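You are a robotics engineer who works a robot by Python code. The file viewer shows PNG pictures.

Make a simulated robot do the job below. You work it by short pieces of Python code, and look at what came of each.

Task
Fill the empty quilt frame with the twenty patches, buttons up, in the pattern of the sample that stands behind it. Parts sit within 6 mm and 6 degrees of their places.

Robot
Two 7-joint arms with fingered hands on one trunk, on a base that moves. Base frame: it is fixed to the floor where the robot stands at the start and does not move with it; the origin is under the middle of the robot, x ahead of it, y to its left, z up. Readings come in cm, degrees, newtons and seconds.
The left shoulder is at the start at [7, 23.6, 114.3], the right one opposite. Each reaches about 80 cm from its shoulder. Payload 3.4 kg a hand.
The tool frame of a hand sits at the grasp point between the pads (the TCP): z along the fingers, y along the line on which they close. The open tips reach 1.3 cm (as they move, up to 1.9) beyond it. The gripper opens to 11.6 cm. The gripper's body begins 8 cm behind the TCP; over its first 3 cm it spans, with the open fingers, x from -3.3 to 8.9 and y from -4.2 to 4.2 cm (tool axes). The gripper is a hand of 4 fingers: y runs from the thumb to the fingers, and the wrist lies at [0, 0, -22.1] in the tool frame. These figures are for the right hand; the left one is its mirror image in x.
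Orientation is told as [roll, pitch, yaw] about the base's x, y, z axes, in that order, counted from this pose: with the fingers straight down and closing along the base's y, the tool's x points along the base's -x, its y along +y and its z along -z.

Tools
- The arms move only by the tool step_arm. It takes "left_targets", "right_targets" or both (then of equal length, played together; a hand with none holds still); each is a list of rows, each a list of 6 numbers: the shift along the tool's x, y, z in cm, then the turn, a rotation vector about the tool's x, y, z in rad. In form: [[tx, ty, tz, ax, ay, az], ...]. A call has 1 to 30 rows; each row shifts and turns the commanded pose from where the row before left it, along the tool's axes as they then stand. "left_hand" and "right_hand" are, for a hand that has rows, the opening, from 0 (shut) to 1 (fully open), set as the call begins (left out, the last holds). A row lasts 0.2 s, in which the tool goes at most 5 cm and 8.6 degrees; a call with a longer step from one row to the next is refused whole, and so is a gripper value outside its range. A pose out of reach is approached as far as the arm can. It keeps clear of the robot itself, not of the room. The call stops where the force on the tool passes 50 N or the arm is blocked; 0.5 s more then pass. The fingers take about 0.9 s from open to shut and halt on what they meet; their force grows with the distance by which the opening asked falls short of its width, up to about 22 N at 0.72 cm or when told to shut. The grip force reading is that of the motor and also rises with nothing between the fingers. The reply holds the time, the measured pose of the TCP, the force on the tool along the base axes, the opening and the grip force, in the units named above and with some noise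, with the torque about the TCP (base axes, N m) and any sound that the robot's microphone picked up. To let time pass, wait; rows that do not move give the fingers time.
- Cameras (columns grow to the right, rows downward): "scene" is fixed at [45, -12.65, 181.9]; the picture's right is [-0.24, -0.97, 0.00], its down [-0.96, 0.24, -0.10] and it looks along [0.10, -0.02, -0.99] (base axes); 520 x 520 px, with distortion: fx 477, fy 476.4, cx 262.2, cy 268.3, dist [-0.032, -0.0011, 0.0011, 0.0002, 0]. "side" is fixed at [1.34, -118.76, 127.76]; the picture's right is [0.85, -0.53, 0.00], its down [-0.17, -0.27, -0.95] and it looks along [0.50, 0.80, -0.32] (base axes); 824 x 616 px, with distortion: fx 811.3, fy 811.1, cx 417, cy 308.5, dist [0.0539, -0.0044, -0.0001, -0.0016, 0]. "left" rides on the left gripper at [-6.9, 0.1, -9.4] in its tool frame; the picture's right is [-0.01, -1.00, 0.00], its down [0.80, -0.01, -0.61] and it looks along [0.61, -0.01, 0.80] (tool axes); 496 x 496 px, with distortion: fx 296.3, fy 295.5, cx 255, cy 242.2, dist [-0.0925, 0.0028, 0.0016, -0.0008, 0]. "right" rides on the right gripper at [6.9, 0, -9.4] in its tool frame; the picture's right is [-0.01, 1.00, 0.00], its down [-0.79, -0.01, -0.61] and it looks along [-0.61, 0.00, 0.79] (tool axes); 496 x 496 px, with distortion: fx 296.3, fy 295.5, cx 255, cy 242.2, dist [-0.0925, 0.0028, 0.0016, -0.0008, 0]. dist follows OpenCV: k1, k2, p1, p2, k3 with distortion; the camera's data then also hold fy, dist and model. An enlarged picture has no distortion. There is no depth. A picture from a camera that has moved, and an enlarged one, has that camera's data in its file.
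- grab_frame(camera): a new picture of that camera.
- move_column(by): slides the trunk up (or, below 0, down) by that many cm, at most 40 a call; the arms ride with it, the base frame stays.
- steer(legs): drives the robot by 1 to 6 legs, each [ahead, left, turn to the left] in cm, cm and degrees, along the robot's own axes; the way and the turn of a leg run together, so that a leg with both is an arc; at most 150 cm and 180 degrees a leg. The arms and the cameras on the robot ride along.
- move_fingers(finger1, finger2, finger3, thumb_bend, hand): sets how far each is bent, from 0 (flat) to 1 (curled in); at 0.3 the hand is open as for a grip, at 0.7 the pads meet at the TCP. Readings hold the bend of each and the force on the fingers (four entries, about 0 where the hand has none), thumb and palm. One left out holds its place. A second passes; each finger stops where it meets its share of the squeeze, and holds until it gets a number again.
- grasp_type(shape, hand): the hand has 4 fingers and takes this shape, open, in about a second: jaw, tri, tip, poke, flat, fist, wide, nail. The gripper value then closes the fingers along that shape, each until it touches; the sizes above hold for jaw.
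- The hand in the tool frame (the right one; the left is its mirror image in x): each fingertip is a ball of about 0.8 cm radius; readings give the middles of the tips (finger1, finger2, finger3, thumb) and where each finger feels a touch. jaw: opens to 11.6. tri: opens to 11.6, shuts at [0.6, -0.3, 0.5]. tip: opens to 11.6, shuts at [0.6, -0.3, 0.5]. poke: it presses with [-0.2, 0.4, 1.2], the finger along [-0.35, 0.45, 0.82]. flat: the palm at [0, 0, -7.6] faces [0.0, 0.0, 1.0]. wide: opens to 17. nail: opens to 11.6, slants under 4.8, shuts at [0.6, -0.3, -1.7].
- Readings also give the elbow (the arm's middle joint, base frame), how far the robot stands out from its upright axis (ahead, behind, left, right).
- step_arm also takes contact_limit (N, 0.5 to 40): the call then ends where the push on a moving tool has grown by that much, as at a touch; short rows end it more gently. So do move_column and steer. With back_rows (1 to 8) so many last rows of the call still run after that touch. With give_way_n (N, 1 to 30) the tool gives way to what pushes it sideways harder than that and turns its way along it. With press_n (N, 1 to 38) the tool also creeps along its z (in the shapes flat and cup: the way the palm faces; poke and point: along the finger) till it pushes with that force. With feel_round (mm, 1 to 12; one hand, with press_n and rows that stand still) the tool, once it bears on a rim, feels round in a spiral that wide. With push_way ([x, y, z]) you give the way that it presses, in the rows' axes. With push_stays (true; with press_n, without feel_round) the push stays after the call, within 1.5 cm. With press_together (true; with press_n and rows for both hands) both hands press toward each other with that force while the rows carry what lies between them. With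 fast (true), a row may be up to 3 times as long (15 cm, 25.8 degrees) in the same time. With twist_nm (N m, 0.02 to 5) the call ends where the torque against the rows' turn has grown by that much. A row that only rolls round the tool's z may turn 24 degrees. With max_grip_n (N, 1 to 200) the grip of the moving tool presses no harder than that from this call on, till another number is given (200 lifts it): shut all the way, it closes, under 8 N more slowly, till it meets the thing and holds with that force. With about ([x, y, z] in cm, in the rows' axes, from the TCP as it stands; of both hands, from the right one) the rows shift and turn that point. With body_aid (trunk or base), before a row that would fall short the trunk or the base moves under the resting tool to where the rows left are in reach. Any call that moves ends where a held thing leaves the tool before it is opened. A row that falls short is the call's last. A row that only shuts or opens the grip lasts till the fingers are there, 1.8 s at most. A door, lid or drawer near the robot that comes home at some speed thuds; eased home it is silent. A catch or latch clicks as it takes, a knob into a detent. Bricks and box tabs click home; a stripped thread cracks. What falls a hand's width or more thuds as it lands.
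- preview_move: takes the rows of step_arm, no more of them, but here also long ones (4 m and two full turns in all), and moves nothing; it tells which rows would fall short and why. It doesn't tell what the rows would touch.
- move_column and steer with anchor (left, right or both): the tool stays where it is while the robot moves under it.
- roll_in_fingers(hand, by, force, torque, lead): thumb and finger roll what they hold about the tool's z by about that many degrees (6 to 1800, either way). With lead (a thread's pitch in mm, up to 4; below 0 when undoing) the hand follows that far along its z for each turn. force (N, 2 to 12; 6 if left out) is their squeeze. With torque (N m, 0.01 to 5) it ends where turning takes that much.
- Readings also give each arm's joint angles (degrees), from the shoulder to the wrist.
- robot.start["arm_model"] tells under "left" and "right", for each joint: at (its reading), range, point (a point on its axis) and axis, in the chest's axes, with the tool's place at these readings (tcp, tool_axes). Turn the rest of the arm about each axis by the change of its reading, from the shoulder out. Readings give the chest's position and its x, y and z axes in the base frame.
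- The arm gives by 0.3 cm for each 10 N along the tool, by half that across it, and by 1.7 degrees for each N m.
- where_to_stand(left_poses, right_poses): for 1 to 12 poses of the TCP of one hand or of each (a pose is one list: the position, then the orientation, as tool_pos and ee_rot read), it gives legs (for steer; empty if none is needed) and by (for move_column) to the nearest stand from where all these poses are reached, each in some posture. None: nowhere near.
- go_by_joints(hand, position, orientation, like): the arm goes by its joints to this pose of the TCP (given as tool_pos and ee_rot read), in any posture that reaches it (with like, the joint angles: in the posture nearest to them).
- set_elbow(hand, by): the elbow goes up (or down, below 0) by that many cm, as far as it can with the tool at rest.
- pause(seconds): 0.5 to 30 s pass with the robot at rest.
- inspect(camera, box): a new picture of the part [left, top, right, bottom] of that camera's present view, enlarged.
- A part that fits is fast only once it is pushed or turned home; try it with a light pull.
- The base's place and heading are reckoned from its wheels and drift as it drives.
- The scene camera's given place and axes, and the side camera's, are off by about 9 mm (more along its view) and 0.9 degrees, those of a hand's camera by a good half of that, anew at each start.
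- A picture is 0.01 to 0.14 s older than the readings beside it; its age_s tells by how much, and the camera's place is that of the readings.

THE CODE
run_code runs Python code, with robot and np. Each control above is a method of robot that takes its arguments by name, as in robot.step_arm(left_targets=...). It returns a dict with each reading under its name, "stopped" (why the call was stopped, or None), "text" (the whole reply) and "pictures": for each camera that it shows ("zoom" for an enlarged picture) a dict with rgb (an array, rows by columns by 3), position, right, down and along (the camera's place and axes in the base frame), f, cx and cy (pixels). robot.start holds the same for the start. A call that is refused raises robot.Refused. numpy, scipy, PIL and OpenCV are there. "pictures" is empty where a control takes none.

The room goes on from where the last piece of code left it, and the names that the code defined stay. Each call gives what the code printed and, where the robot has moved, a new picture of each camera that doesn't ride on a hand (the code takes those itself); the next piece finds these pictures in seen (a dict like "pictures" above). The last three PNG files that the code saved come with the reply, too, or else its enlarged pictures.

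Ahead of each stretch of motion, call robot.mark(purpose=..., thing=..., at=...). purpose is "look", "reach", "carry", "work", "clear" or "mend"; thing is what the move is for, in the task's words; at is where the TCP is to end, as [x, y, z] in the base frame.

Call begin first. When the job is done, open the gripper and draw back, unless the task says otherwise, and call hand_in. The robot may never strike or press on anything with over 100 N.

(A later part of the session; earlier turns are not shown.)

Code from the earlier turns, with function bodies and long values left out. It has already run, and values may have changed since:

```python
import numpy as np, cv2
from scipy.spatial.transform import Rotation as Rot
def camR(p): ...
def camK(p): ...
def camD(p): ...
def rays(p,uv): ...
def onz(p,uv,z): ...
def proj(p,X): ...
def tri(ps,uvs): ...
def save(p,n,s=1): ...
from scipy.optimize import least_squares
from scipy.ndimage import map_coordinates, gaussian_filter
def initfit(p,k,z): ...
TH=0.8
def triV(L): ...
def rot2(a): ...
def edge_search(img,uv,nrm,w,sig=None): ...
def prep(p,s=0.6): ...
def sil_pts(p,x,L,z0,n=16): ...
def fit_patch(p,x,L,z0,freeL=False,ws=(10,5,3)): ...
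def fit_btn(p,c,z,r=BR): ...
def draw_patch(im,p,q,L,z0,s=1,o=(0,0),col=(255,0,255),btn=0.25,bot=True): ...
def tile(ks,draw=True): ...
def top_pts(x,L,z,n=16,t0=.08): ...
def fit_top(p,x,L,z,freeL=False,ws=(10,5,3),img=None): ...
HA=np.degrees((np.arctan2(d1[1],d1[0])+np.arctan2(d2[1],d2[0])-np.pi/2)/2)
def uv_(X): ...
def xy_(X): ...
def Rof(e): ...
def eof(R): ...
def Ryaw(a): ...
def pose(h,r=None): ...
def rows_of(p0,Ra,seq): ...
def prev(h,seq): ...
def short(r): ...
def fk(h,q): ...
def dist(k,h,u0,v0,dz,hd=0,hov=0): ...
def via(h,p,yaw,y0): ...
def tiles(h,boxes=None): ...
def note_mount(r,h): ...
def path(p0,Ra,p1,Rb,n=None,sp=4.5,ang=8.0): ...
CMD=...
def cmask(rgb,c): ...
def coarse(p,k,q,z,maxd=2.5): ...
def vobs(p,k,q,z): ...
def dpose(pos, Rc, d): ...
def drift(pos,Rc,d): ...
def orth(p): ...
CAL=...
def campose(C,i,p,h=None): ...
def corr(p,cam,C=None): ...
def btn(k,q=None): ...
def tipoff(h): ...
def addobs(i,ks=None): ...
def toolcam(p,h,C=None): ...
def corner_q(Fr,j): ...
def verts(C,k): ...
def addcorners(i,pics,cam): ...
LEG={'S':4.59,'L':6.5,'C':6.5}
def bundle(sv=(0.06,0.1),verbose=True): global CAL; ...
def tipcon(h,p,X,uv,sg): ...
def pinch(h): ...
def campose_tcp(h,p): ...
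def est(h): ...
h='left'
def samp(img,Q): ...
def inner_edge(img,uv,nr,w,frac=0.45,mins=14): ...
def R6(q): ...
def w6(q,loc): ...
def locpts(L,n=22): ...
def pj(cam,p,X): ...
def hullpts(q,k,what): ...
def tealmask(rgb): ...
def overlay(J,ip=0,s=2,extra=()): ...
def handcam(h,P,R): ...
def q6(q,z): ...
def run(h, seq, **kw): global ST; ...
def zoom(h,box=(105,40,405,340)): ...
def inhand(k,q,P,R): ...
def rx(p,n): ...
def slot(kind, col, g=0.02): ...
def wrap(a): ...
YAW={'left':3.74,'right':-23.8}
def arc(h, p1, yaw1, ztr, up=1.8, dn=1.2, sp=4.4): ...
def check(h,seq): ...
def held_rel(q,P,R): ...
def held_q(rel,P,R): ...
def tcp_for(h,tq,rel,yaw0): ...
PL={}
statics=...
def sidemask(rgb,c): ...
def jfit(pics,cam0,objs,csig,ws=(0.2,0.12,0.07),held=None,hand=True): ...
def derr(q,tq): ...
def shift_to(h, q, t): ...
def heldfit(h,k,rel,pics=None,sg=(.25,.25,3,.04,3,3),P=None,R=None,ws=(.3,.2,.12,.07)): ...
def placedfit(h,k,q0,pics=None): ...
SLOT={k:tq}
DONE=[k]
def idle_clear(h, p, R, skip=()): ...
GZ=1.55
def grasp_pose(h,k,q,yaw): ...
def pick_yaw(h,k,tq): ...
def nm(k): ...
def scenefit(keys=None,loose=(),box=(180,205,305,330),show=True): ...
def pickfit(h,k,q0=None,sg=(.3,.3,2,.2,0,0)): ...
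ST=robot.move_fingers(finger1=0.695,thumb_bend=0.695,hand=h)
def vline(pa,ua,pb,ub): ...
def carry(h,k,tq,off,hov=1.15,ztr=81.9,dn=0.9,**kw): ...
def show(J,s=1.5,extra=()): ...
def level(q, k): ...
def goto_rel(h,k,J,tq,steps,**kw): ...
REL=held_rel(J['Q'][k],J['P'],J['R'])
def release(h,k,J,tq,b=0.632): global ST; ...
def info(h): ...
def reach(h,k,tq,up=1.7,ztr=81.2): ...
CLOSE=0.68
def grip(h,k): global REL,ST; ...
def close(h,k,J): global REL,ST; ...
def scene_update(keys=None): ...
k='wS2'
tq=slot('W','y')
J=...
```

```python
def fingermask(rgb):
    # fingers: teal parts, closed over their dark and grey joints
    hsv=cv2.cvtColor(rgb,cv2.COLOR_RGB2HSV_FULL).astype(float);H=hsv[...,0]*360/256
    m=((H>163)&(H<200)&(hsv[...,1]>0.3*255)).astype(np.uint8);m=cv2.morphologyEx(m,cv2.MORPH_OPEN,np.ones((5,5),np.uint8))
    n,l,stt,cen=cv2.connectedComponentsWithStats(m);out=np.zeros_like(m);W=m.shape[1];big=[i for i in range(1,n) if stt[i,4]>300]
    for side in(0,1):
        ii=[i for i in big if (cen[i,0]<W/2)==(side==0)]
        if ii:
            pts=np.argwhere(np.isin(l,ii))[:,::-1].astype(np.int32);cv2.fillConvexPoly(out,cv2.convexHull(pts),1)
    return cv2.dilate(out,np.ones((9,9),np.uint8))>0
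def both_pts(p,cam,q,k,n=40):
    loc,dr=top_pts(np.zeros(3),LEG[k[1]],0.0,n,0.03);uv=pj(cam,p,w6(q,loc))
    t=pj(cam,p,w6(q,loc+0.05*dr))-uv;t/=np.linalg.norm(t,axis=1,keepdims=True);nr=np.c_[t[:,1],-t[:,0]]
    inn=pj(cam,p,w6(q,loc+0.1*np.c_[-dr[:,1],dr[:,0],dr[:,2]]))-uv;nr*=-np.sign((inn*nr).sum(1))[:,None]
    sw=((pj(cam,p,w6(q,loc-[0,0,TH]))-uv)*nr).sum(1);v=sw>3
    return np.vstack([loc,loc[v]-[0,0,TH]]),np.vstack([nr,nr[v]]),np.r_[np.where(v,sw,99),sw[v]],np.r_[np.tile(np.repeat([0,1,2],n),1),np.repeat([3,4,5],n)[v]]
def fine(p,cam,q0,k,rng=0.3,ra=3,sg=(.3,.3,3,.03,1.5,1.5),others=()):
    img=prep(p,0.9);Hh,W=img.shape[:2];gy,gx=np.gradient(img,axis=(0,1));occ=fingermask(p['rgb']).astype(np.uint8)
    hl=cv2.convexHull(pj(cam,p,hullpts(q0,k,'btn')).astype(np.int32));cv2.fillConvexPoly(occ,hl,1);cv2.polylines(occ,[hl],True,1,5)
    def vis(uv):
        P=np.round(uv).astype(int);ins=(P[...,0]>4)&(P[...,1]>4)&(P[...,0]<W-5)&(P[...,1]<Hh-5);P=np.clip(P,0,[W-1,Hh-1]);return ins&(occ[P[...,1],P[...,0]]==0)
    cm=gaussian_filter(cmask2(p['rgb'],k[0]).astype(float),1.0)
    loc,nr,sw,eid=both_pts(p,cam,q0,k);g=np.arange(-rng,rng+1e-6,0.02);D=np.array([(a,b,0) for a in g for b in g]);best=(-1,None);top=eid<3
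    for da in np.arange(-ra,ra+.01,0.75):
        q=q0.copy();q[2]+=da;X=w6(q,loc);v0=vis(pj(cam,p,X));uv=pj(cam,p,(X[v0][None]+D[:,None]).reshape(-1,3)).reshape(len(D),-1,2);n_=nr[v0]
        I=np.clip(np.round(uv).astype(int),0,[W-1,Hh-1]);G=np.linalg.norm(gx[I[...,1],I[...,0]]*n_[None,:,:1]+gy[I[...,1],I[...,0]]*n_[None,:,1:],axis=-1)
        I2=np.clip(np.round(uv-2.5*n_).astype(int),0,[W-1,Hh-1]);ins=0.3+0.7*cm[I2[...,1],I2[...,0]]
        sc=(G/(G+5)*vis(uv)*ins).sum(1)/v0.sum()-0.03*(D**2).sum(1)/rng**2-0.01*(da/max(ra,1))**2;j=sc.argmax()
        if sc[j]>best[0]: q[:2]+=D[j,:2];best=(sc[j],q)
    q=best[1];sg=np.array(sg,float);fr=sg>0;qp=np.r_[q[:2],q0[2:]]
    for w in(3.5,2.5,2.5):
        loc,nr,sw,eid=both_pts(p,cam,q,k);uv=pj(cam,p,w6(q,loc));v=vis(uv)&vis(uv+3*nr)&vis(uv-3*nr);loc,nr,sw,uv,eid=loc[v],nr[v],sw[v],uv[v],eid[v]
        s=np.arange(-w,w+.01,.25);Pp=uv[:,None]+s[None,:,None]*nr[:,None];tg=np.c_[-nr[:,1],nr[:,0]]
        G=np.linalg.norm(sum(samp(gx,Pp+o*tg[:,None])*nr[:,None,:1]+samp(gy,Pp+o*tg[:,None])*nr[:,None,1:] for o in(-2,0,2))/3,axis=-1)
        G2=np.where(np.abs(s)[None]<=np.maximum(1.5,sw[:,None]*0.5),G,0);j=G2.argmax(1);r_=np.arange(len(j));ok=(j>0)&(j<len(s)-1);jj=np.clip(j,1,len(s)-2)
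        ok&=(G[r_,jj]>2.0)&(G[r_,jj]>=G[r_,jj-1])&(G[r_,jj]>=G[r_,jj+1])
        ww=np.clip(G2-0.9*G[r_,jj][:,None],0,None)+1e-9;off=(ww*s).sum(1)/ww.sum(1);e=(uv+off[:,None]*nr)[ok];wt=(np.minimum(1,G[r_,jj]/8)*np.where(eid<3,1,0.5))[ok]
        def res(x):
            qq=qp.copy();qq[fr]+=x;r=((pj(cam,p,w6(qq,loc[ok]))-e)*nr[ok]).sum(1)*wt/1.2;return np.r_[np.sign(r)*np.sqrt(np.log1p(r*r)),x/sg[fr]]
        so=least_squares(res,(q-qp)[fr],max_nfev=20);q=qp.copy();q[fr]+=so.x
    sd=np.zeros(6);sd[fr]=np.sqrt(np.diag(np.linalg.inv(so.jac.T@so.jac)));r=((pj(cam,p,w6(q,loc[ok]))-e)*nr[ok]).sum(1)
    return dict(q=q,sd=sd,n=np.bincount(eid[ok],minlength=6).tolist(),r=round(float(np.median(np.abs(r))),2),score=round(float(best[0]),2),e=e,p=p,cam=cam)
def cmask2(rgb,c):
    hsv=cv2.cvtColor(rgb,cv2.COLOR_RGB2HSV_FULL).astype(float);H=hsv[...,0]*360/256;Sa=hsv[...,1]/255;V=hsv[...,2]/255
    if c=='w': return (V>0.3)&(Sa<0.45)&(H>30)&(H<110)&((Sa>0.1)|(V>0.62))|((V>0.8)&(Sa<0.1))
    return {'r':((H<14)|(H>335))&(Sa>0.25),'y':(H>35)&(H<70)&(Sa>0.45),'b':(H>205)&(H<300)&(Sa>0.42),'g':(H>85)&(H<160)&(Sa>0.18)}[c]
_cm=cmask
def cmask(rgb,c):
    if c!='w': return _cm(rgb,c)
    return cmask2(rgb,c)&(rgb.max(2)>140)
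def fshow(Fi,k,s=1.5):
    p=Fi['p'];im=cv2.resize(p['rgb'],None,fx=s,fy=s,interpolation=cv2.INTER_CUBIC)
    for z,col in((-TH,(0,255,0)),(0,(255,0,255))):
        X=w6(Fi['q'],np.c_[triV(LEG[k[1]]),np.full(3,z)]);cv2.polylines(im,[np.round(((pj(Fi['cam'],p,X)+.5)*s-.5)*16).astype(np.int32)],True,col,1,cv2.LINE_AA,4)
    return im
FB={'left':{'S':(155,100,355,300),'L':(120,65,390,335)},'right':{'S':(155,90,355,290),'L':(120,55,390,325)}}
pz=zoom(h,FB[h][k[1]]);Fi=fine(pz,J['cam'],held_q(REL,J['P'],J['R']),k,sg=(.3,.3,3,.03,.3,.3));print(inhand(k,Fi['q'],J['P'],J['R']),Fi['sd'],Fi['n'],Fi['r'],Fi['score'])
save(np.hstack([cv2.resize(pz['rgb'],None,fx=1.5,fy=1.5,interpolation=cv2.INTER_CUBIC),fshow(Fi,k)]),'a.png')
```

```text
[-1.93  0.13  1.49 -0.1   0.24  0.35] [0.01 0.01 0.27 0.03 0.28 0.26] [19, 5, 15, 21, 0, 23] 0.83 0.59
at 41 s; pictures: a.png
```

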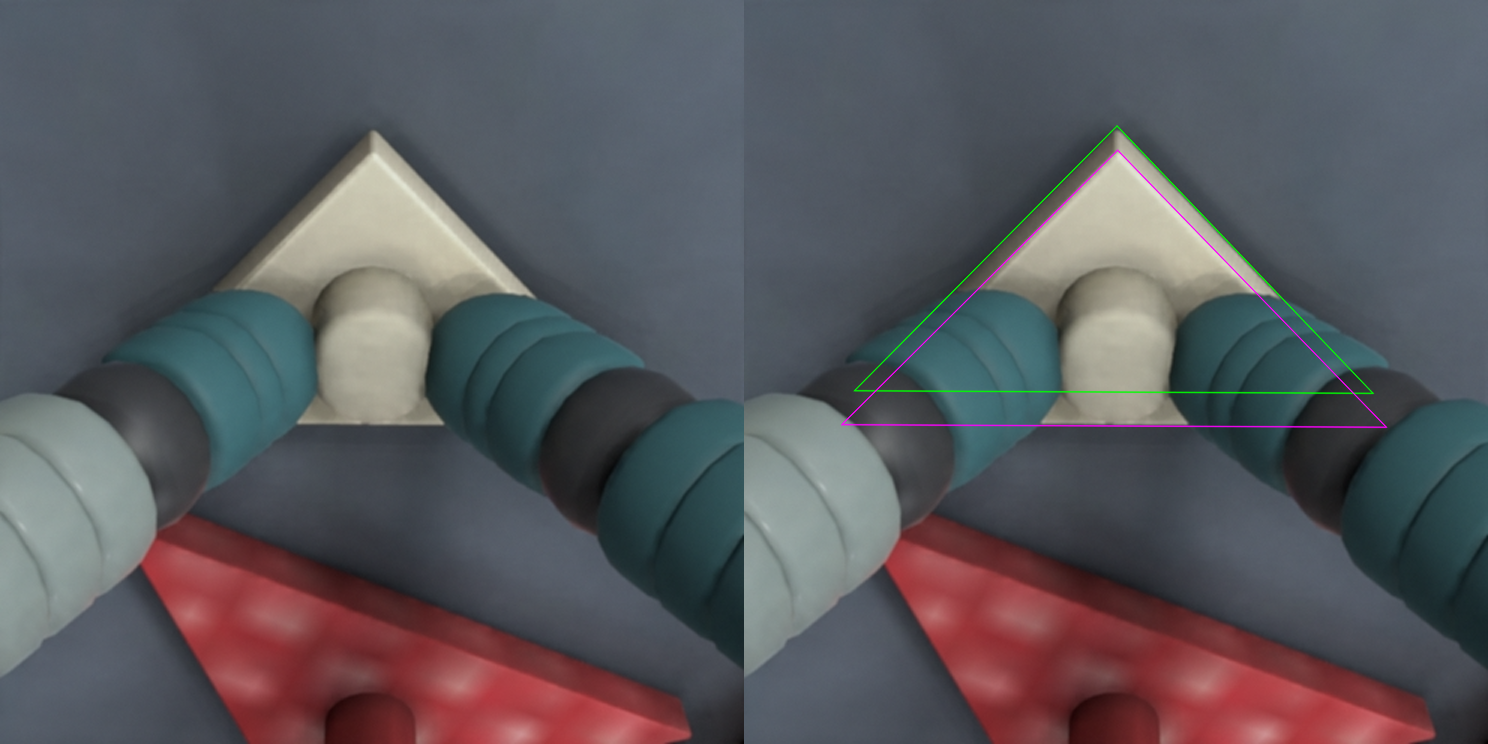

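```python
TH=0.72
def inslot(k,tq,q=None):
    q=PL[k][0] if q is None else q;return (w6(q,np.c_[triV(LEG[k[1]]),np.zeros(3)])[:,:2]-tq[:2])@rot2(tq[2])
for kk in PL: print(kk,inslot(kk,tq).round(2).tolist())
print('W',inslot(k,tq,tq).round(2).tolist())
qh=Fi['q'].copy();qh[4:]=0;REL=held_rel(qh,J['P'],J['R'])
def heldfit(h,k,rel,rng=0.24):
    P,R=est(h);pics=[zoom(h),zoom(h,(0,0,300,300)),zoom(h,(196,0,496,300))];pz=zoom(h,FB[h][k[1]])
    Fi=fine(pz,handcam(h,P,R),held_q(rel,P,R),k,rng=rng,sg=(.3,.3,3,.03,1.2,1.2));rel2=held_rel(Fi['q'],P,R)
    P2,R2=P,R
    for ws in((.3,.2),(.12,.07)):
        o=statics();o[k]=(held_q(rel2,P2,R2),[0]*6)
        J=jfit(pics,handcam(h,P2,R2),o,(.2,.2,.12,.12,.12,.35),ws=ws,held=k,skip=k)
        Rw=Rot.from_rotvec(np.radians(J['dcam'][3:])).as_matrix();c0=handcam(h,P2,R2)[0];P2=c0+J['dcam'][:3]+Rw@(P2-c0);R2=Rw@R2
    J['Q'][k]=held_q(rel2,P2,R2);J['P'],J['R']=P2,R2;J['d']=np.r_[P2-P,np.degrees(Rot.from_matrix(R2@R.T).as_rotvec())];J['Fi']=Fi;J['rel']=rel2
    print('fine',inhand(k,Fi['q'],P,R),Fi['n'],Fi['r'],Fi['score'],'camsd',J['sdcam'][[0,1,2,5]])
    return J
_jfit=jfit;_locpts=locpts
def jfit(pics,cam0,objs,csig,ws=(0.2,0.12,0.07),held=None,hand=True,skip=None):
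    global locpts
    if skip is None: return _jfit(pics,cam0,objs,csig,ws,held,hand)
    # the held patch only hides things here: give it edge points far out of view
    order=list(objs);cnt=[0]
    def lp(L,n=22):
        a,b=_locpts(L,n);kk=order[cnt[0]];cnt[0]+=1;return (a+[0,0,500.],b) if kk==skip else (a,b)
    locpts=lp
    try: return _jfit(pics,cam0,objs,csig,ws,held,hand)
    finally: locpts=_locpts
def show(J,s=1.3,extra=()):
    a=fshow(J['Fi'],k,s) if 'Fi' in J else cv2.resize(J['pics'][0]['rgb'],None,fx=s,fy=s,interpolation=cv2.INTER_CUBIC)
    save(np.hstack([a,overlay(J,s=s,extra=extra)]),'a.png')
J=carry(h,k,tq,[7.0,0.05],hov=0.3,dn=1.5);show(J)
```

```text
yL1 [[5.73, -3.37], [-0.76, -3.14], [5.5, -9.85]]
bL2 [[5.47, 3.43], [5.45, 9.92], [-1.02, 3.42]]
W [[2.16, -0.0], [-1.08, 3.24], [-1.08, -3.24]]
t 43.8 None F [0.7, -0.6, -0.5] ff 2.9 3.0 idle 0.0 0.0 tips [-1.95, 1.46, 0.6] [-1.93, -1.09, 0.52] elbow [ 57.  42. 109.] j7 11.0
fine [-1.95  0.17  1.5  -2.    0.57  0.07] [19, 2, 15, 22, 0, 22] 0.17 0.71 camsd [0.03 0.04 0.02 0.1 ]
[ 0.08  0.04 -0.03 -0.16 -0.12  0.13] {'wC1': (31, 0.12), 'wC2': (36, 0.07), 'yL1': (60, 0.08), 'bL2': (47, 0.13)} err [ 6.98  0.1  -0.02  0.15 -1.7   0.51] [0. 0. 0. 0. 0. 0.]
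at 44 s; pictures: scene, side, a.png
```

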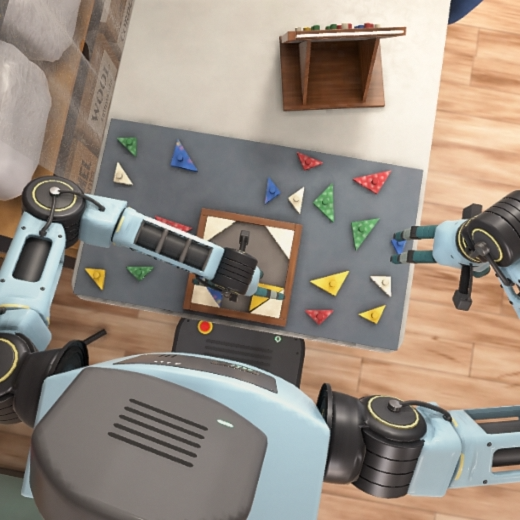

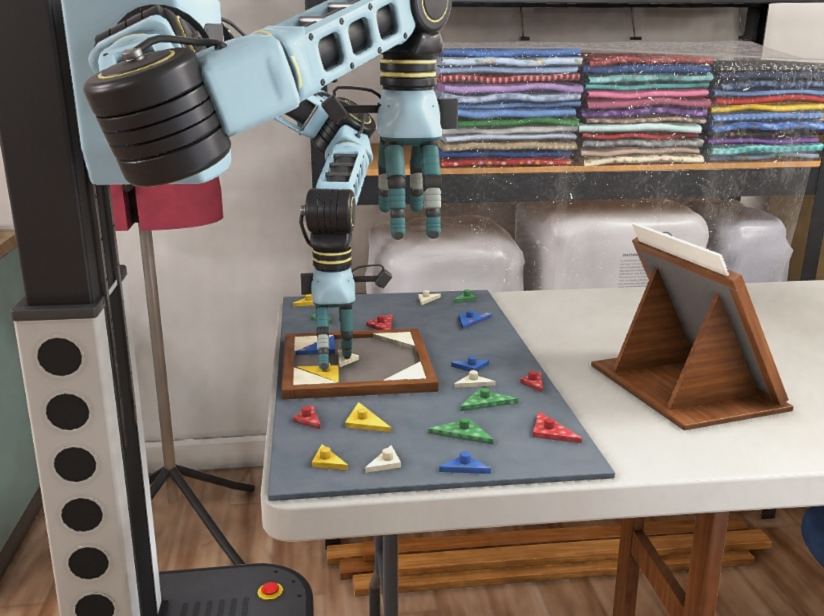

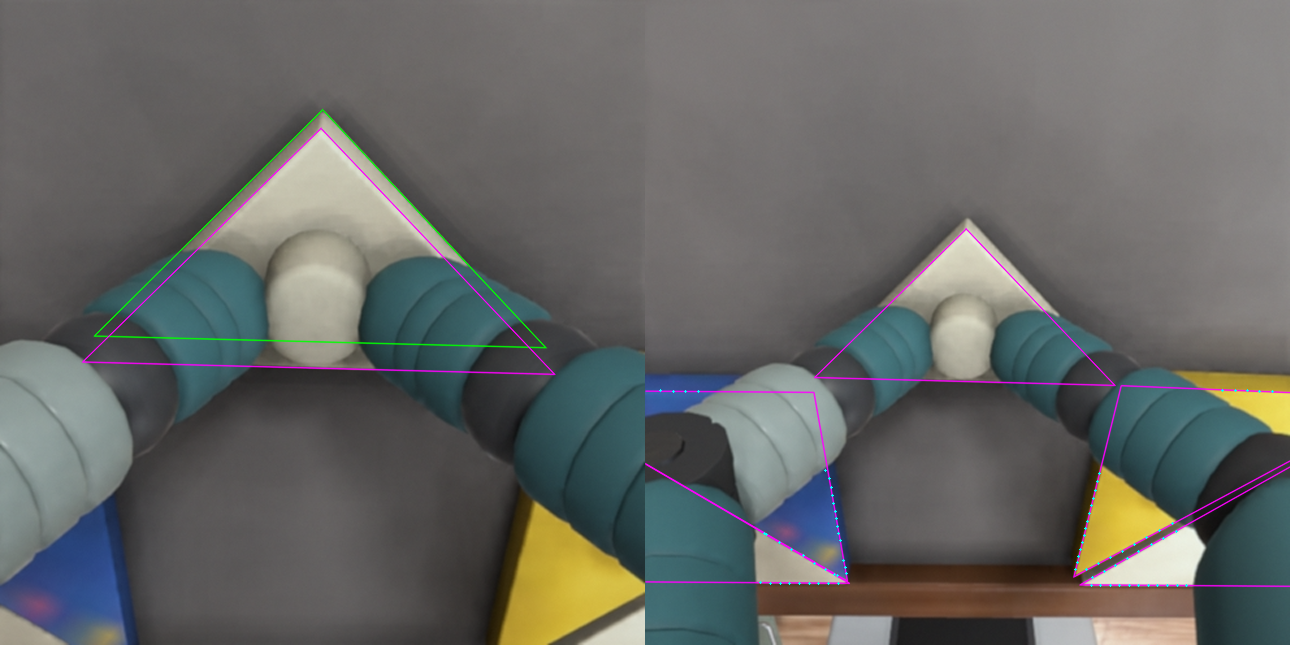

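```python
def goto_rel(h,k,J,tq,steps,lev=False,**kw):
    global REL
    REL=J['rel'];q=level(J['Q'][k],k) if lev else J['Q'][k];seq=[]
    for s_ in steps:
        t=tq.copy();t[:2]+=rot2(tq[2])@np.array(s_[:2]);t[3]+=s_[2];p,R_,dy=shift_to(h,q,t);seq.append((p,R_))
    run(h,seq,**kw);YAW[h]+=dy;info(h)
    J=heldfit(h,k,REL,0.16);print(J['d'],J['N'],'err',derr(J['Q'][k],tq));CMD[h]=(J['P'],CMD[h][1]);return J
PL['yL1']=(PL['yL1'][0],[.2,.2,2,0,0,0])
J=goto_rel(h,k,J,tq,[(6.0,0.04,.13),(3.5,0.03,.13),(1.5,-0.05,.13),(0.6,-0.2,.13),(0.35,-0.22,.13),(0.15,-0.02,.13),(-0.01,0,.12)],contact_limit=4)
print(inslot('yL1',tq,J['Q']['yL1']).round(2).tolist(),derr(J['Q']['yL1'],SLOT['yL1']));show(J)
```

```text
t 47.8 stopped in row 7 (left hand): the held thing left the tool; the commanded pose is now the measured one F [0.6, -0.2, -0.4] ff 2.0 1.9 idle 0.0 0.0 tips [-1.9, 1.4, 0.59] [-1.99, -1.13, 0.53] elbow [ 55.  41. 108.] j7 22.1
fine [-2.08  0.09  1.5  -0.8   0.16  4.58] [19, 1, 19, 22, 0, 30] 0.14 0.63 camsd [0.02 0.02 0.01 0.04]
[ 0.1  -0.04 -0.07 -0.08  0.15  0.04] {'wC1': (70, 0.34), 'wC2': (63, 0.24), 'yL1': (85, 0.18), 'bL2': (72, 0.17)} err [ 0.22 -0.1   4.52  0.19 -0.7   0.24]
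[[5.5, -3.38], [-0.99, -3.43], [5.55, -9.86]] [ 0.04 -0.1   0.45  0.    0.    0.  ]
at 48 s; pictures: scene, side, a.png
```

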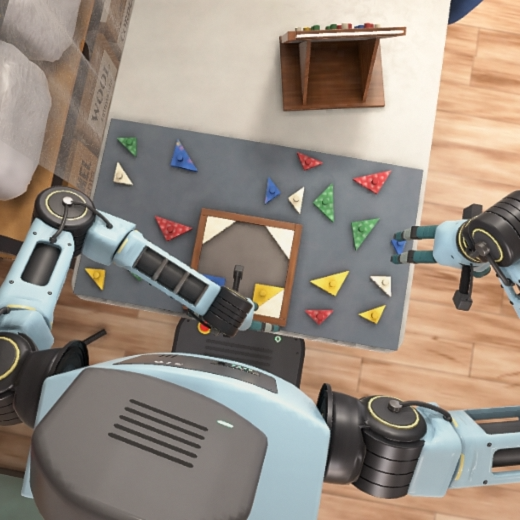

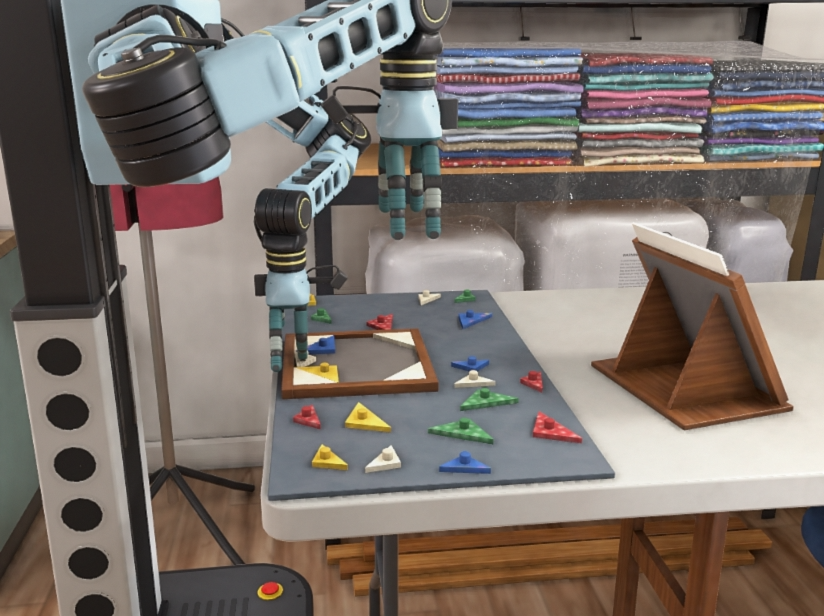

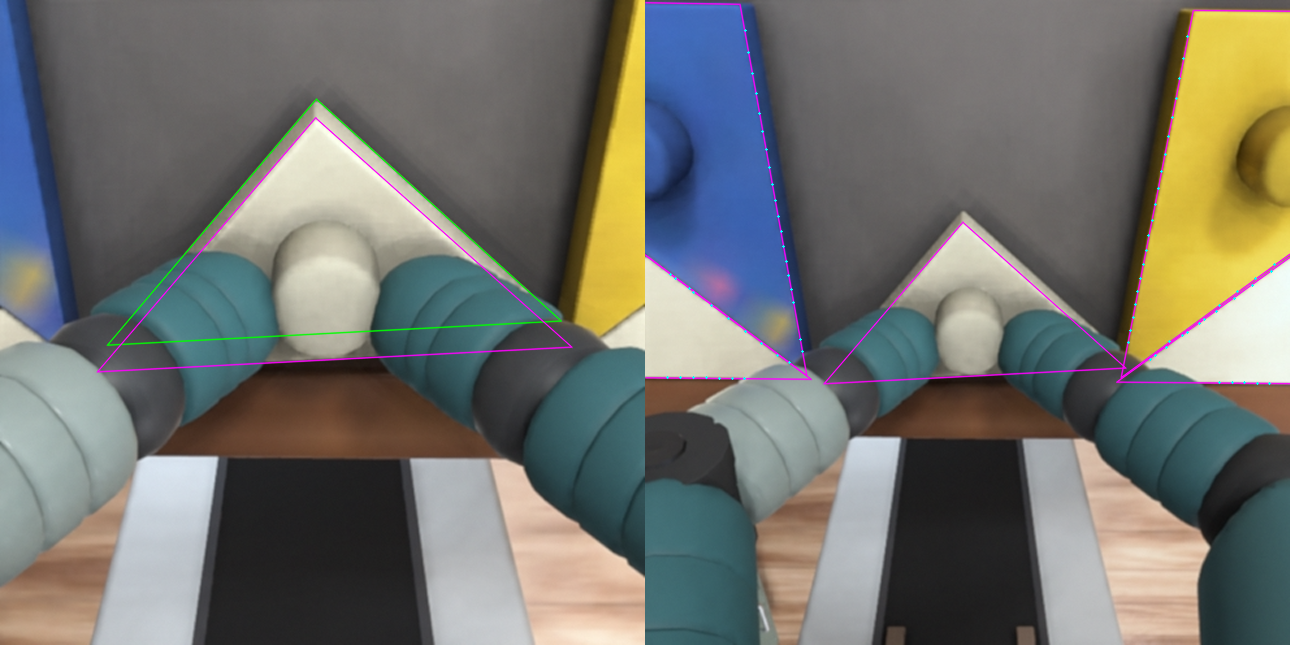

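```python
PL['yL1']=(J['Q']['yL1'],[.04,.04,.4,0,0,0])
def resync(h,J):
    P,R=est(h);CMD[h]=(J['P'],R);YAW[h]+=wrap(eof(R)[2]-YAW[h]);print('resync',eof(R))
resync(h,J)
def shift_to(h,q,t):
    p0,Ra=CMD[h];dy=wrap(t[2]-q[2]);Rz=Rot.from_euler('z',dy,degrees=True).as_matrix();c=np.r_[q[:2],q[3]]
    return np.r_[t[:2],t[3]]+Rz@(p0-c),Ryaw(YAW[h]+dy),dy
robot.mark(purpose='mend',thing=nm(k),at=CMD[h][0].tolist())
J=goto_rel(h,k,J,tq,[(0.15,0,.12),(-0.01,0,.1)]);show(J)
e=derr(J['Q'][k],tq)
if abs(e[0])<0.07 and abs(e[1])<0.1 and abs(e[2])<1: J=release(h,k,J,tq);show(J)
```

```text
resync [  0.24   0.04 -24.14]
t 48.6 None F [0.9, 0.2, 0.0] ff 2.7 2.3 idle 0.1 0.0 tips [-1.9, 1.51, 0.59] [-1.78, -1.1, 0.43] elbow [ 55.  41. 108.] j7 18.4
fine [-2.03  0.11  1.5  -2.63  0.66  2.74] [19, 4, 23, 22, 0, 30] 0.18 0.74 camsd [0.02 0.02 0.01 0.04]
[ 0.11  0.01 -0.05 -0.24  0.08  0.13] {'wC1': (65, 0.35), 'wC2': (72, 0.17), 'yL1': (87, 0.19), 'bL2': (72, 0.16)} err [ 0.03  0.06 -1.82  0.13 -2.88  0.92]
at 49 s; pictures: scene, side, a.png
```

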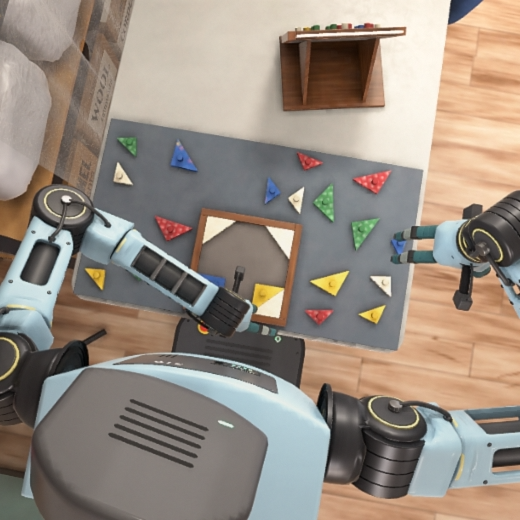

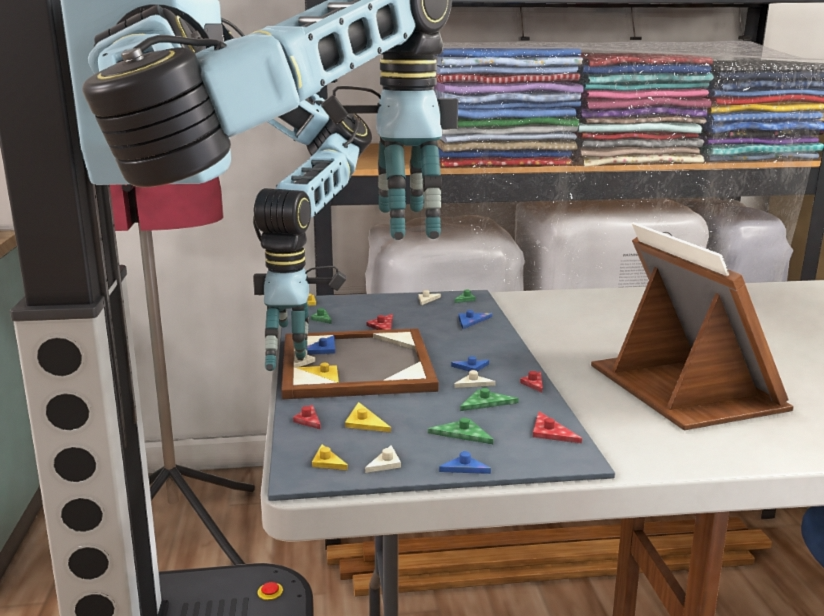

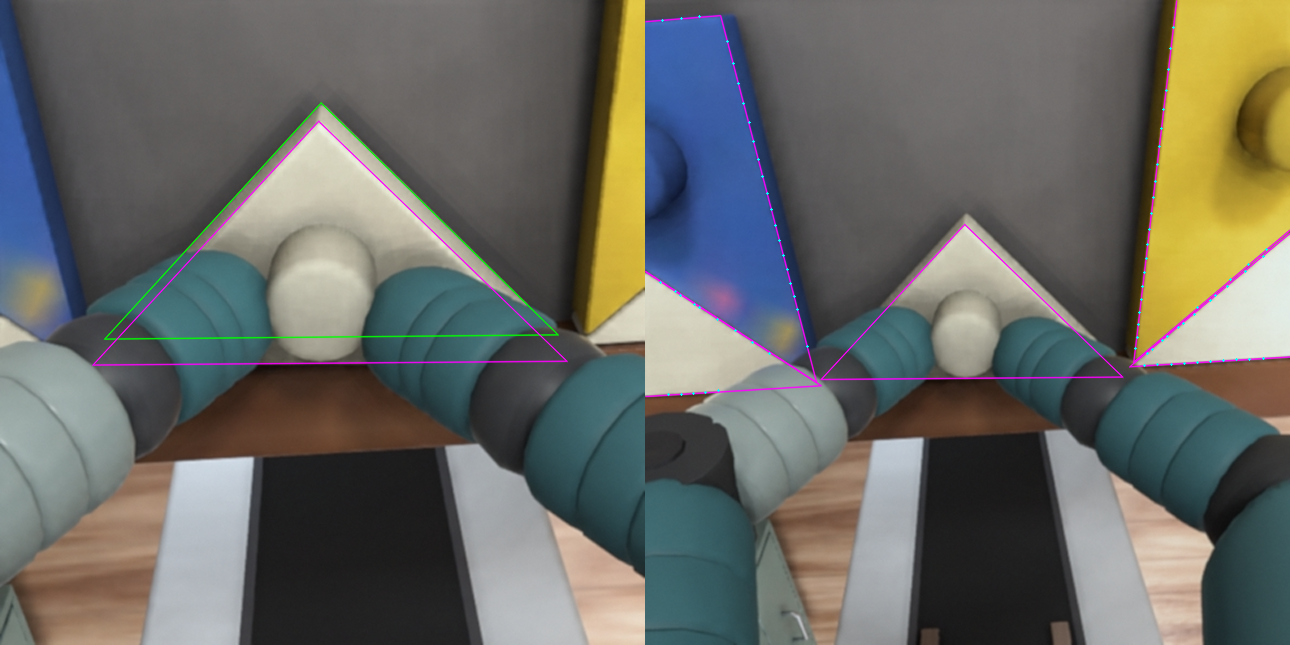

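```python
J=goto_rel(h,k,J,tq,[(-0.02,0.02,.08)])
e=derr(J['Q'][k],tq)
def placedfit(h,k,q0):
    P,R=est(h);pics=[zoom(h),zoom(h,(0,0,300,300)),zoom(h,(196,0,496,300))]
    o=statics();q0=q0.copy();q0[3]=CAL['F'][5];q0[4:]=0;o[k]=(q0,[.2,.2,2,0.0,0,0])
    J=jfit(pics,handcam(h,P,R),o,(.2,.2,.12,.12,.12,.35),ws=(.25,.12,.07));J['P']=P+J['dcam'][:3]
    Fi=fine(zoom(h,FB[h][k[1]]),J['cam'],J['Q'][k],k,rng=0.12,ra=1.5,sg=(.3,.3,3,0,0,0));print('icp',J['Q'][k][:3]-Fi['q'][:3],Fi['n'],Fi['r']);J['Fi']=Fi;J['Q'][k]=Fi['q'];return J
if abs(e[0])<0.08 and abs(e[1])<0.12 and abs(e[2])<1: J=release(h,k,J,tq)
show(J)
```

```text
t 49.4 None F [0.2, 0.9, 0.5] ff 3.0 2.1 idle 0.0 0.1 tips [-1.9, 1.51, 0.59] [-1.78, -1.1, 0.43] elbow [ 55.  41. 108.] j7 20.0
fine [-2.04  0.11  1.49 -2.96  0.4   1.15] [19, 2, 20, 23, 0, 29] 0.09 0.8 camsd [0.02 0.02 0.01 0.04]
[ 0.07 -0.05 -0.06 -0.09  0.14  0.1 ] {'wC1': (70, 0.33), 'wC2': (67, 0.22), 'yL1': (87, 0.2), 'bL2': (67, 0.12)} err [ 0.01  0.05 -1.62  0.11 -3.08  0.66]
at 49 s; pictures: scene, side, a.png
```

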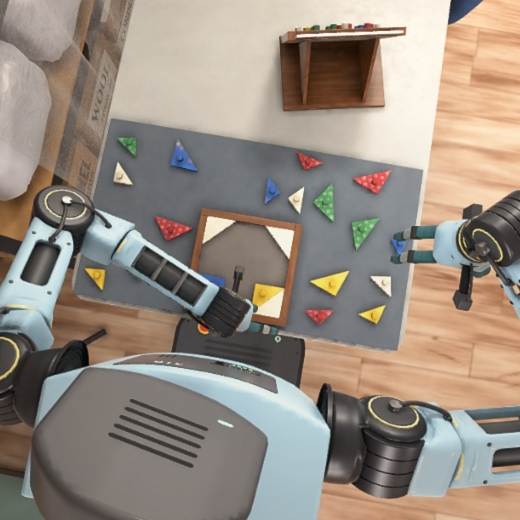

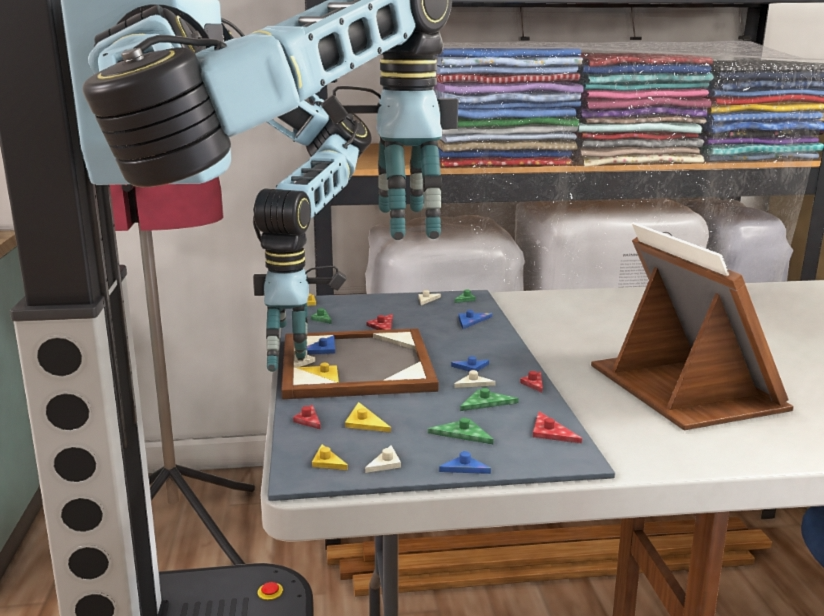

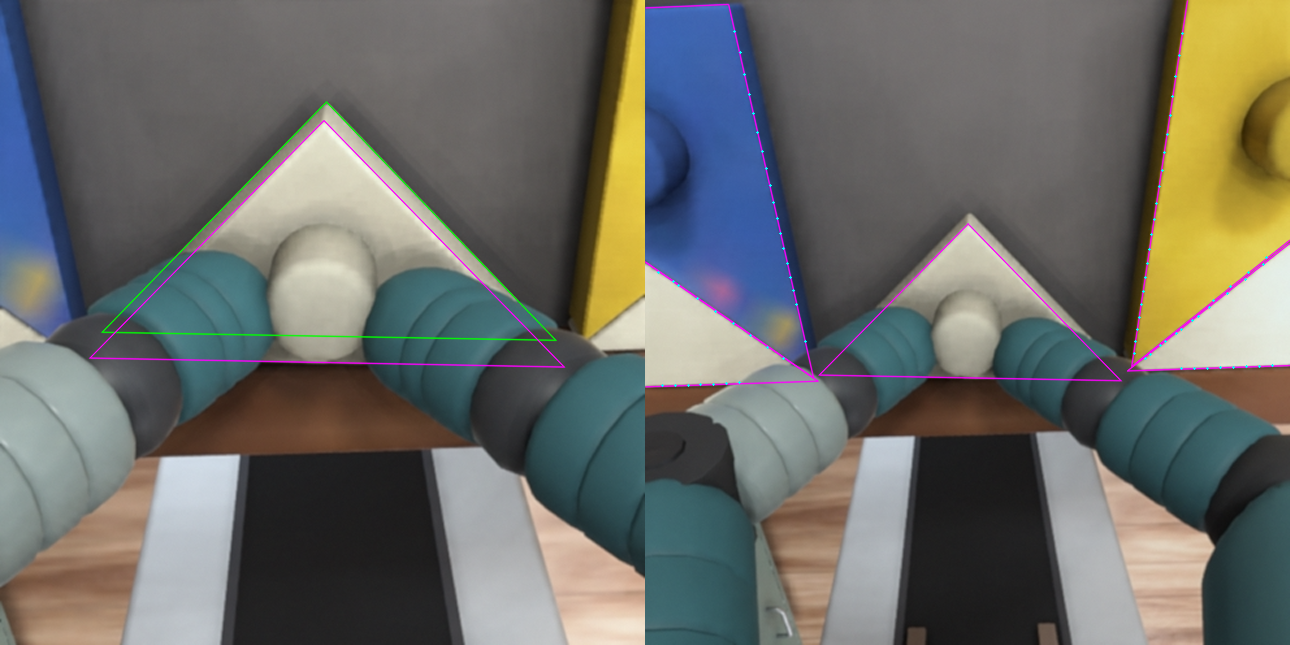

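```python
p,R_=CMD[h];run(h,[(p+np.r_[rot2(tq[2])@[-0.07,0],0.12],R_)]);info(h)
J=heldfit(h,k,J['rel'],0.16);print('err',derr(J['Q'][k],tq));CMD[h]=(J['P'],CMD[h][1])
J=release(h,k,J,tq);show(J)
```

```text
t 50.0 None F [0.2, 0.3, 1.1] ff 2.8 2.2 idle 0.0 0.1 tips [-1.9, 1.51, 0.59] [-1.78, -1.1, 0.43] elbow [ 55.  42. 108.] j7 20.2
fine [-2.09  0.1   1.48 -3.17 -1.46  2.39] [20, 2, 19, 24, 0, 32] 0.17 0.76 camsd [0.02 0.02 0.01 0.03]
err [-0.06  0.04 -0.4   0.18 -3.32 -1.24]
t 50.9 None F [0.3, -0.4, -0.2] ff 0.1 0.0 idle 0.0 0.0 tips [-1.94, 1.76, 0.5] [-1.82, -1.79, 0.37] elbow [ 55.  42. 108.] j7 20.1
icp [ 0.   -0.    0.09] [21, 9, 24, 25, 0, 29] 0.15
[ 0.04  0.02 -0.01 -0.11  0.14  0.07] {'wC1': (68, 0.32), 'wC2': (67, 0.2), 'yL1': (85, 0.16), 'bL2': (67, 0.15), 'wS2': (79, 0.09)} placed [-0.03  0.   -0.03]
at 51 s; pictures: scene, side, a.png
```

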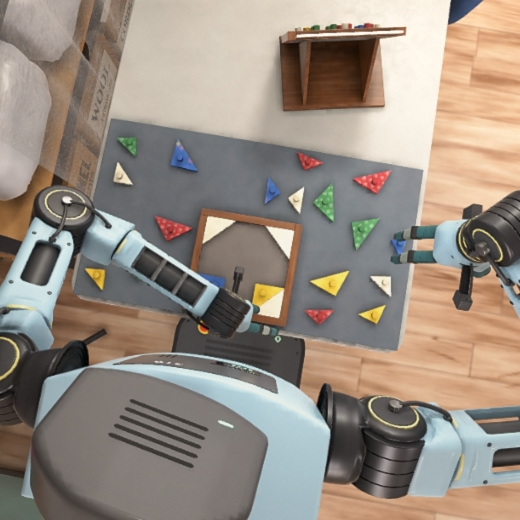

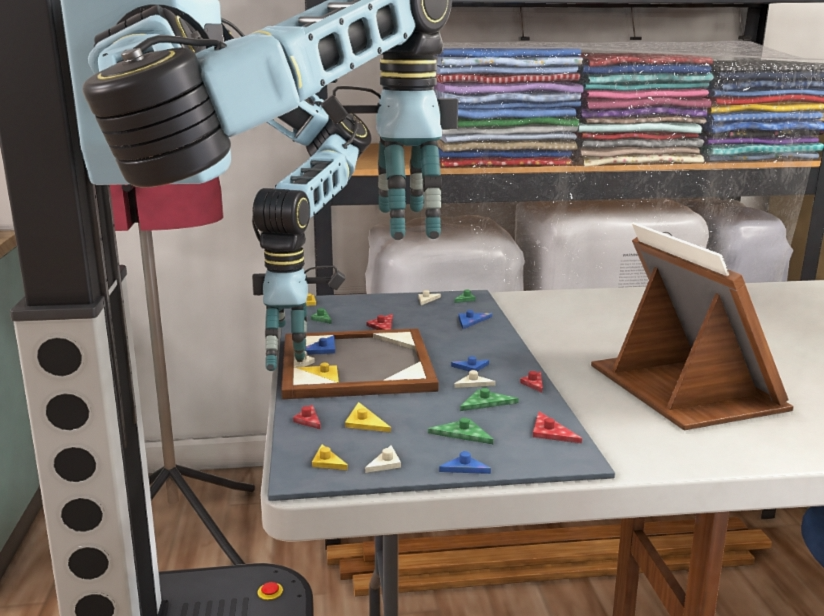

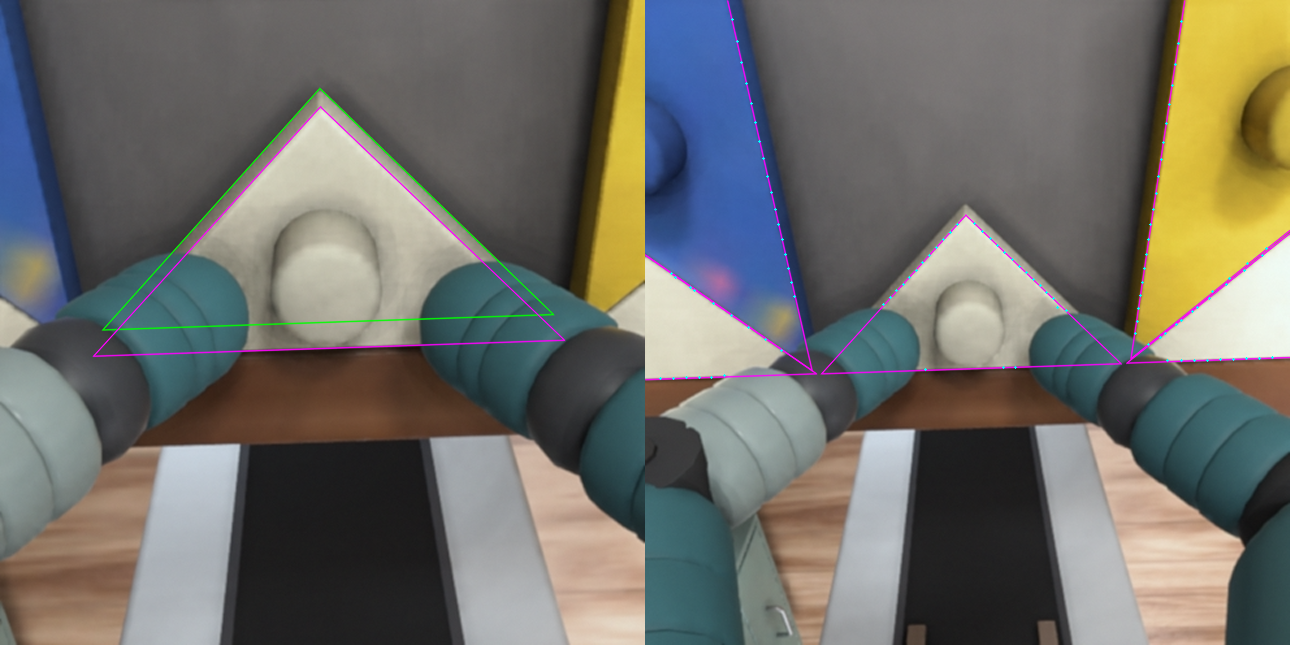

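```python
def pickfit(h,k,q0=None,sg=(.3,.3,2,.15,0,0),rng=0.3,ra=1.5):
    P,R=est(h);q0=q6(CAL['P'][k],CAL['z']) if q0 is None else q0
    Fi=fine(zoom(h,FB[h][k[1]] if P[2]<79 else (115,40,395,320)),handcam(h,P,R),q0,k,rng=rng,ra=ra,sg=sg)
    return dict(Q={k:Fi['q']},P=P,R=R,Fi=Fi,N=(Fi['n'],Fi['r'],Fi['score']))
GZ=1.53;GRIP=4.5
def grip(h,k):
    J=pickfit(h,k,rng=0.4);qq=J['Q'][k];print('seen',qq[:4]-q6(CAL['P'][k],CAL['z'])[:4],J['N'])
    if J['Fi']['score']<0.45 or J['Fi']['r']>0.6 or abs(qq[3]-CAL['z'])>0.3: save(fshow(J['Fi'],k),'a.png');return None
    CMD[h]=(J['P'],CMD[h][1]);pn=pinch(h).copy();pn[2]=GZ;pg=np.r_[btn(k,qq),qq[3]]-J['R']@pn
    run(h,[(pg+[0,0,0.6],CMD[h][1]),(pg,CMD[h][1])],max_grip_n=GRIP)
    P,R=est(h);q0=qq.copy();q0[[0,1,3]]+=P-pg
    J=pickfit(h,k,q0,(.3,.3,1,.08,0,0),rng=0.24);ih=inhand(k,J['Q'][k],J['P'],J['R']);print('down',ih,J['N'])
    e=ih[:3]-pn
    if max(ST[h+'_finger forces'])>0.4 or abs(e[0])>0.16 or abs(e[1])>0.25 or abs(e[2])>0.15: info(h);save(fshow(J['Fi'],k),'a.png');return None
    return close(h,k,J)
def close(h,k,J):
    global ST,REL
    rel=held_rel(J['Q'][k],J['P'],J['R'])
    ST=robot.move_fingers(finger1=CLOSE,thumb_bend=CLOSE,hand=h);info(h)
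    P,R=est(h);J=pickfit(h,k,held_q(rel,P,R),(.3,.3,3,.02,.3,.3),ra=3);print('held',inhand(k,J['Q'][k],J['P'],J['R']),J['N'])
    qh=J['Q'][k].copy();qh[4:]=0;REL=held_rel(qh,J['P'],J['R'])
    f=ST[h+'_finger forces']
    if min(f[0],f[4])<0.6: save(fshow(J['Fi'],k),'a.png');return None
    return J
def scenefit(box=(180,205,305,330)):
    p=robot.inspect(camera='scene',box=list(box))['pictures']['zoom'];pc_=corr(p,'scene');o={'wC%d'%j:(q6(corner_q(CAL['F'],j),CAL['F'][5]),[0]*6) for j in range(4)}
    for kk in PL: o[kk]=(PL[kk][0],[.1,.1,1.5,0,0,0])
    J=jfit([p],(pc_['position'],camR(pc_)),o,(.1,.1,1e-3,1e-3,1e-3,.1),ws=(.15,.09,.07),hand=False)
    print('scene',J['dcam'][[0,1,5]],'; '.join('%s %s %s'%(kk,derr(J['Q'][kk],SLOT[kk])[:3].round(2).tolist(),J['N'].get(kk,(0,))[0]) for kk in PL));return J
def ok_at(J,k,tq,tol=(0.09,0.13,1.2),c=(0,0)):
    e=derr(J['Q'][k],tq);return abs(e[0]-c[0])<tol[0] and abs(e[1]-c[1])<tol[1] and abs(e[2])<tol[2] and e[3]<0.38 and ST['stopped'] is None
k='rL1';tq=slot('A','r');J=None
if reach(h,k,tq):
    JS=scene_update();J=grip(h,k)
if J:
    J=carry(h,k,tq,[0.5,0],hov=0.35,dn=1.5)
    if J and J['Fi']['score']>0.45:
        J=goto_rel(h,k,J,tq,[(0.2,0,.22),(-0.1,0,.22)])
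        if ok_at(J,k,tq): J=release(h,k,J,tq)
    show(J)
```

```text
rL1 yaw -9 turn 54 idle room 5.12
t 53.1 None F [-0.1, 0.4, 0.4] ff 0.1 0.0 idle 0.1 0.1 tips [-1.87, 1.94, 0.6] [-1.89, -1.78, 0.47] elbow [ 51.  56. 116.] j7 -22.7
scene [ 0.01 -0.01  0.02] yL1 [0.01, -0.1, 0.53] 66; bL2 [-0.02, 0.09, 0.12] 50; wS2 [-0.03, -0.02, -0.08] 66
seen [ 0.07  0.02 -0.07  0.01] ([29, 40, 28, 0, 40, 0], 0.09, 0.8)
down [-1.94  0.05  1.59  0.31 -0.12 -0.07] ([27, 40, 25, 0, 40, 0], 0.09, 0.76)
t 55.4 None F [0.6, -0.1, -0.3] ff 0.6 0.6 idle 0.0 0.1 tips [-1.91, 1.61, 0.61] [-1.94, -1.16, 0.61] elbow [ 51.  56. 115.] j7 -22.4
held [-1.99  0.19  1.57  0.3  -0.12 -0.08] ([25, 40, 25, 0, 40, 0], 0.14, 0.76)
t 57.9 None F [0.0, -0.5, 1.5] ff 0.8 0.8 idle 0.0 0.1 tips [-1.93, 1.65, 0.62] [-1.72, -1.12, 0.55] elbow [ 56.  45. 110.] j7 42.2
fine [-1.85  0.32  1.55  0.73 -0.44 -3.66] [24, 15, 17, 0, 26, 0] 0.57 0.44 camsd [0.02 0.02 0.01 0.02]
[ 0.04  0.02 -0.03  0.13 -0.24  0.03] {'wC0': (122, 0.07), 'wC1': (26, 0.13), 'wC3': (23, 0.07), 'bL2': (21, 0.1)} err [ 0.89 -0.14 -3.48  0.42  0.46 -0.23] [0. 0. 0. 0. 0. 0.]
at 58 s; pictures: scene, side, a.png
```

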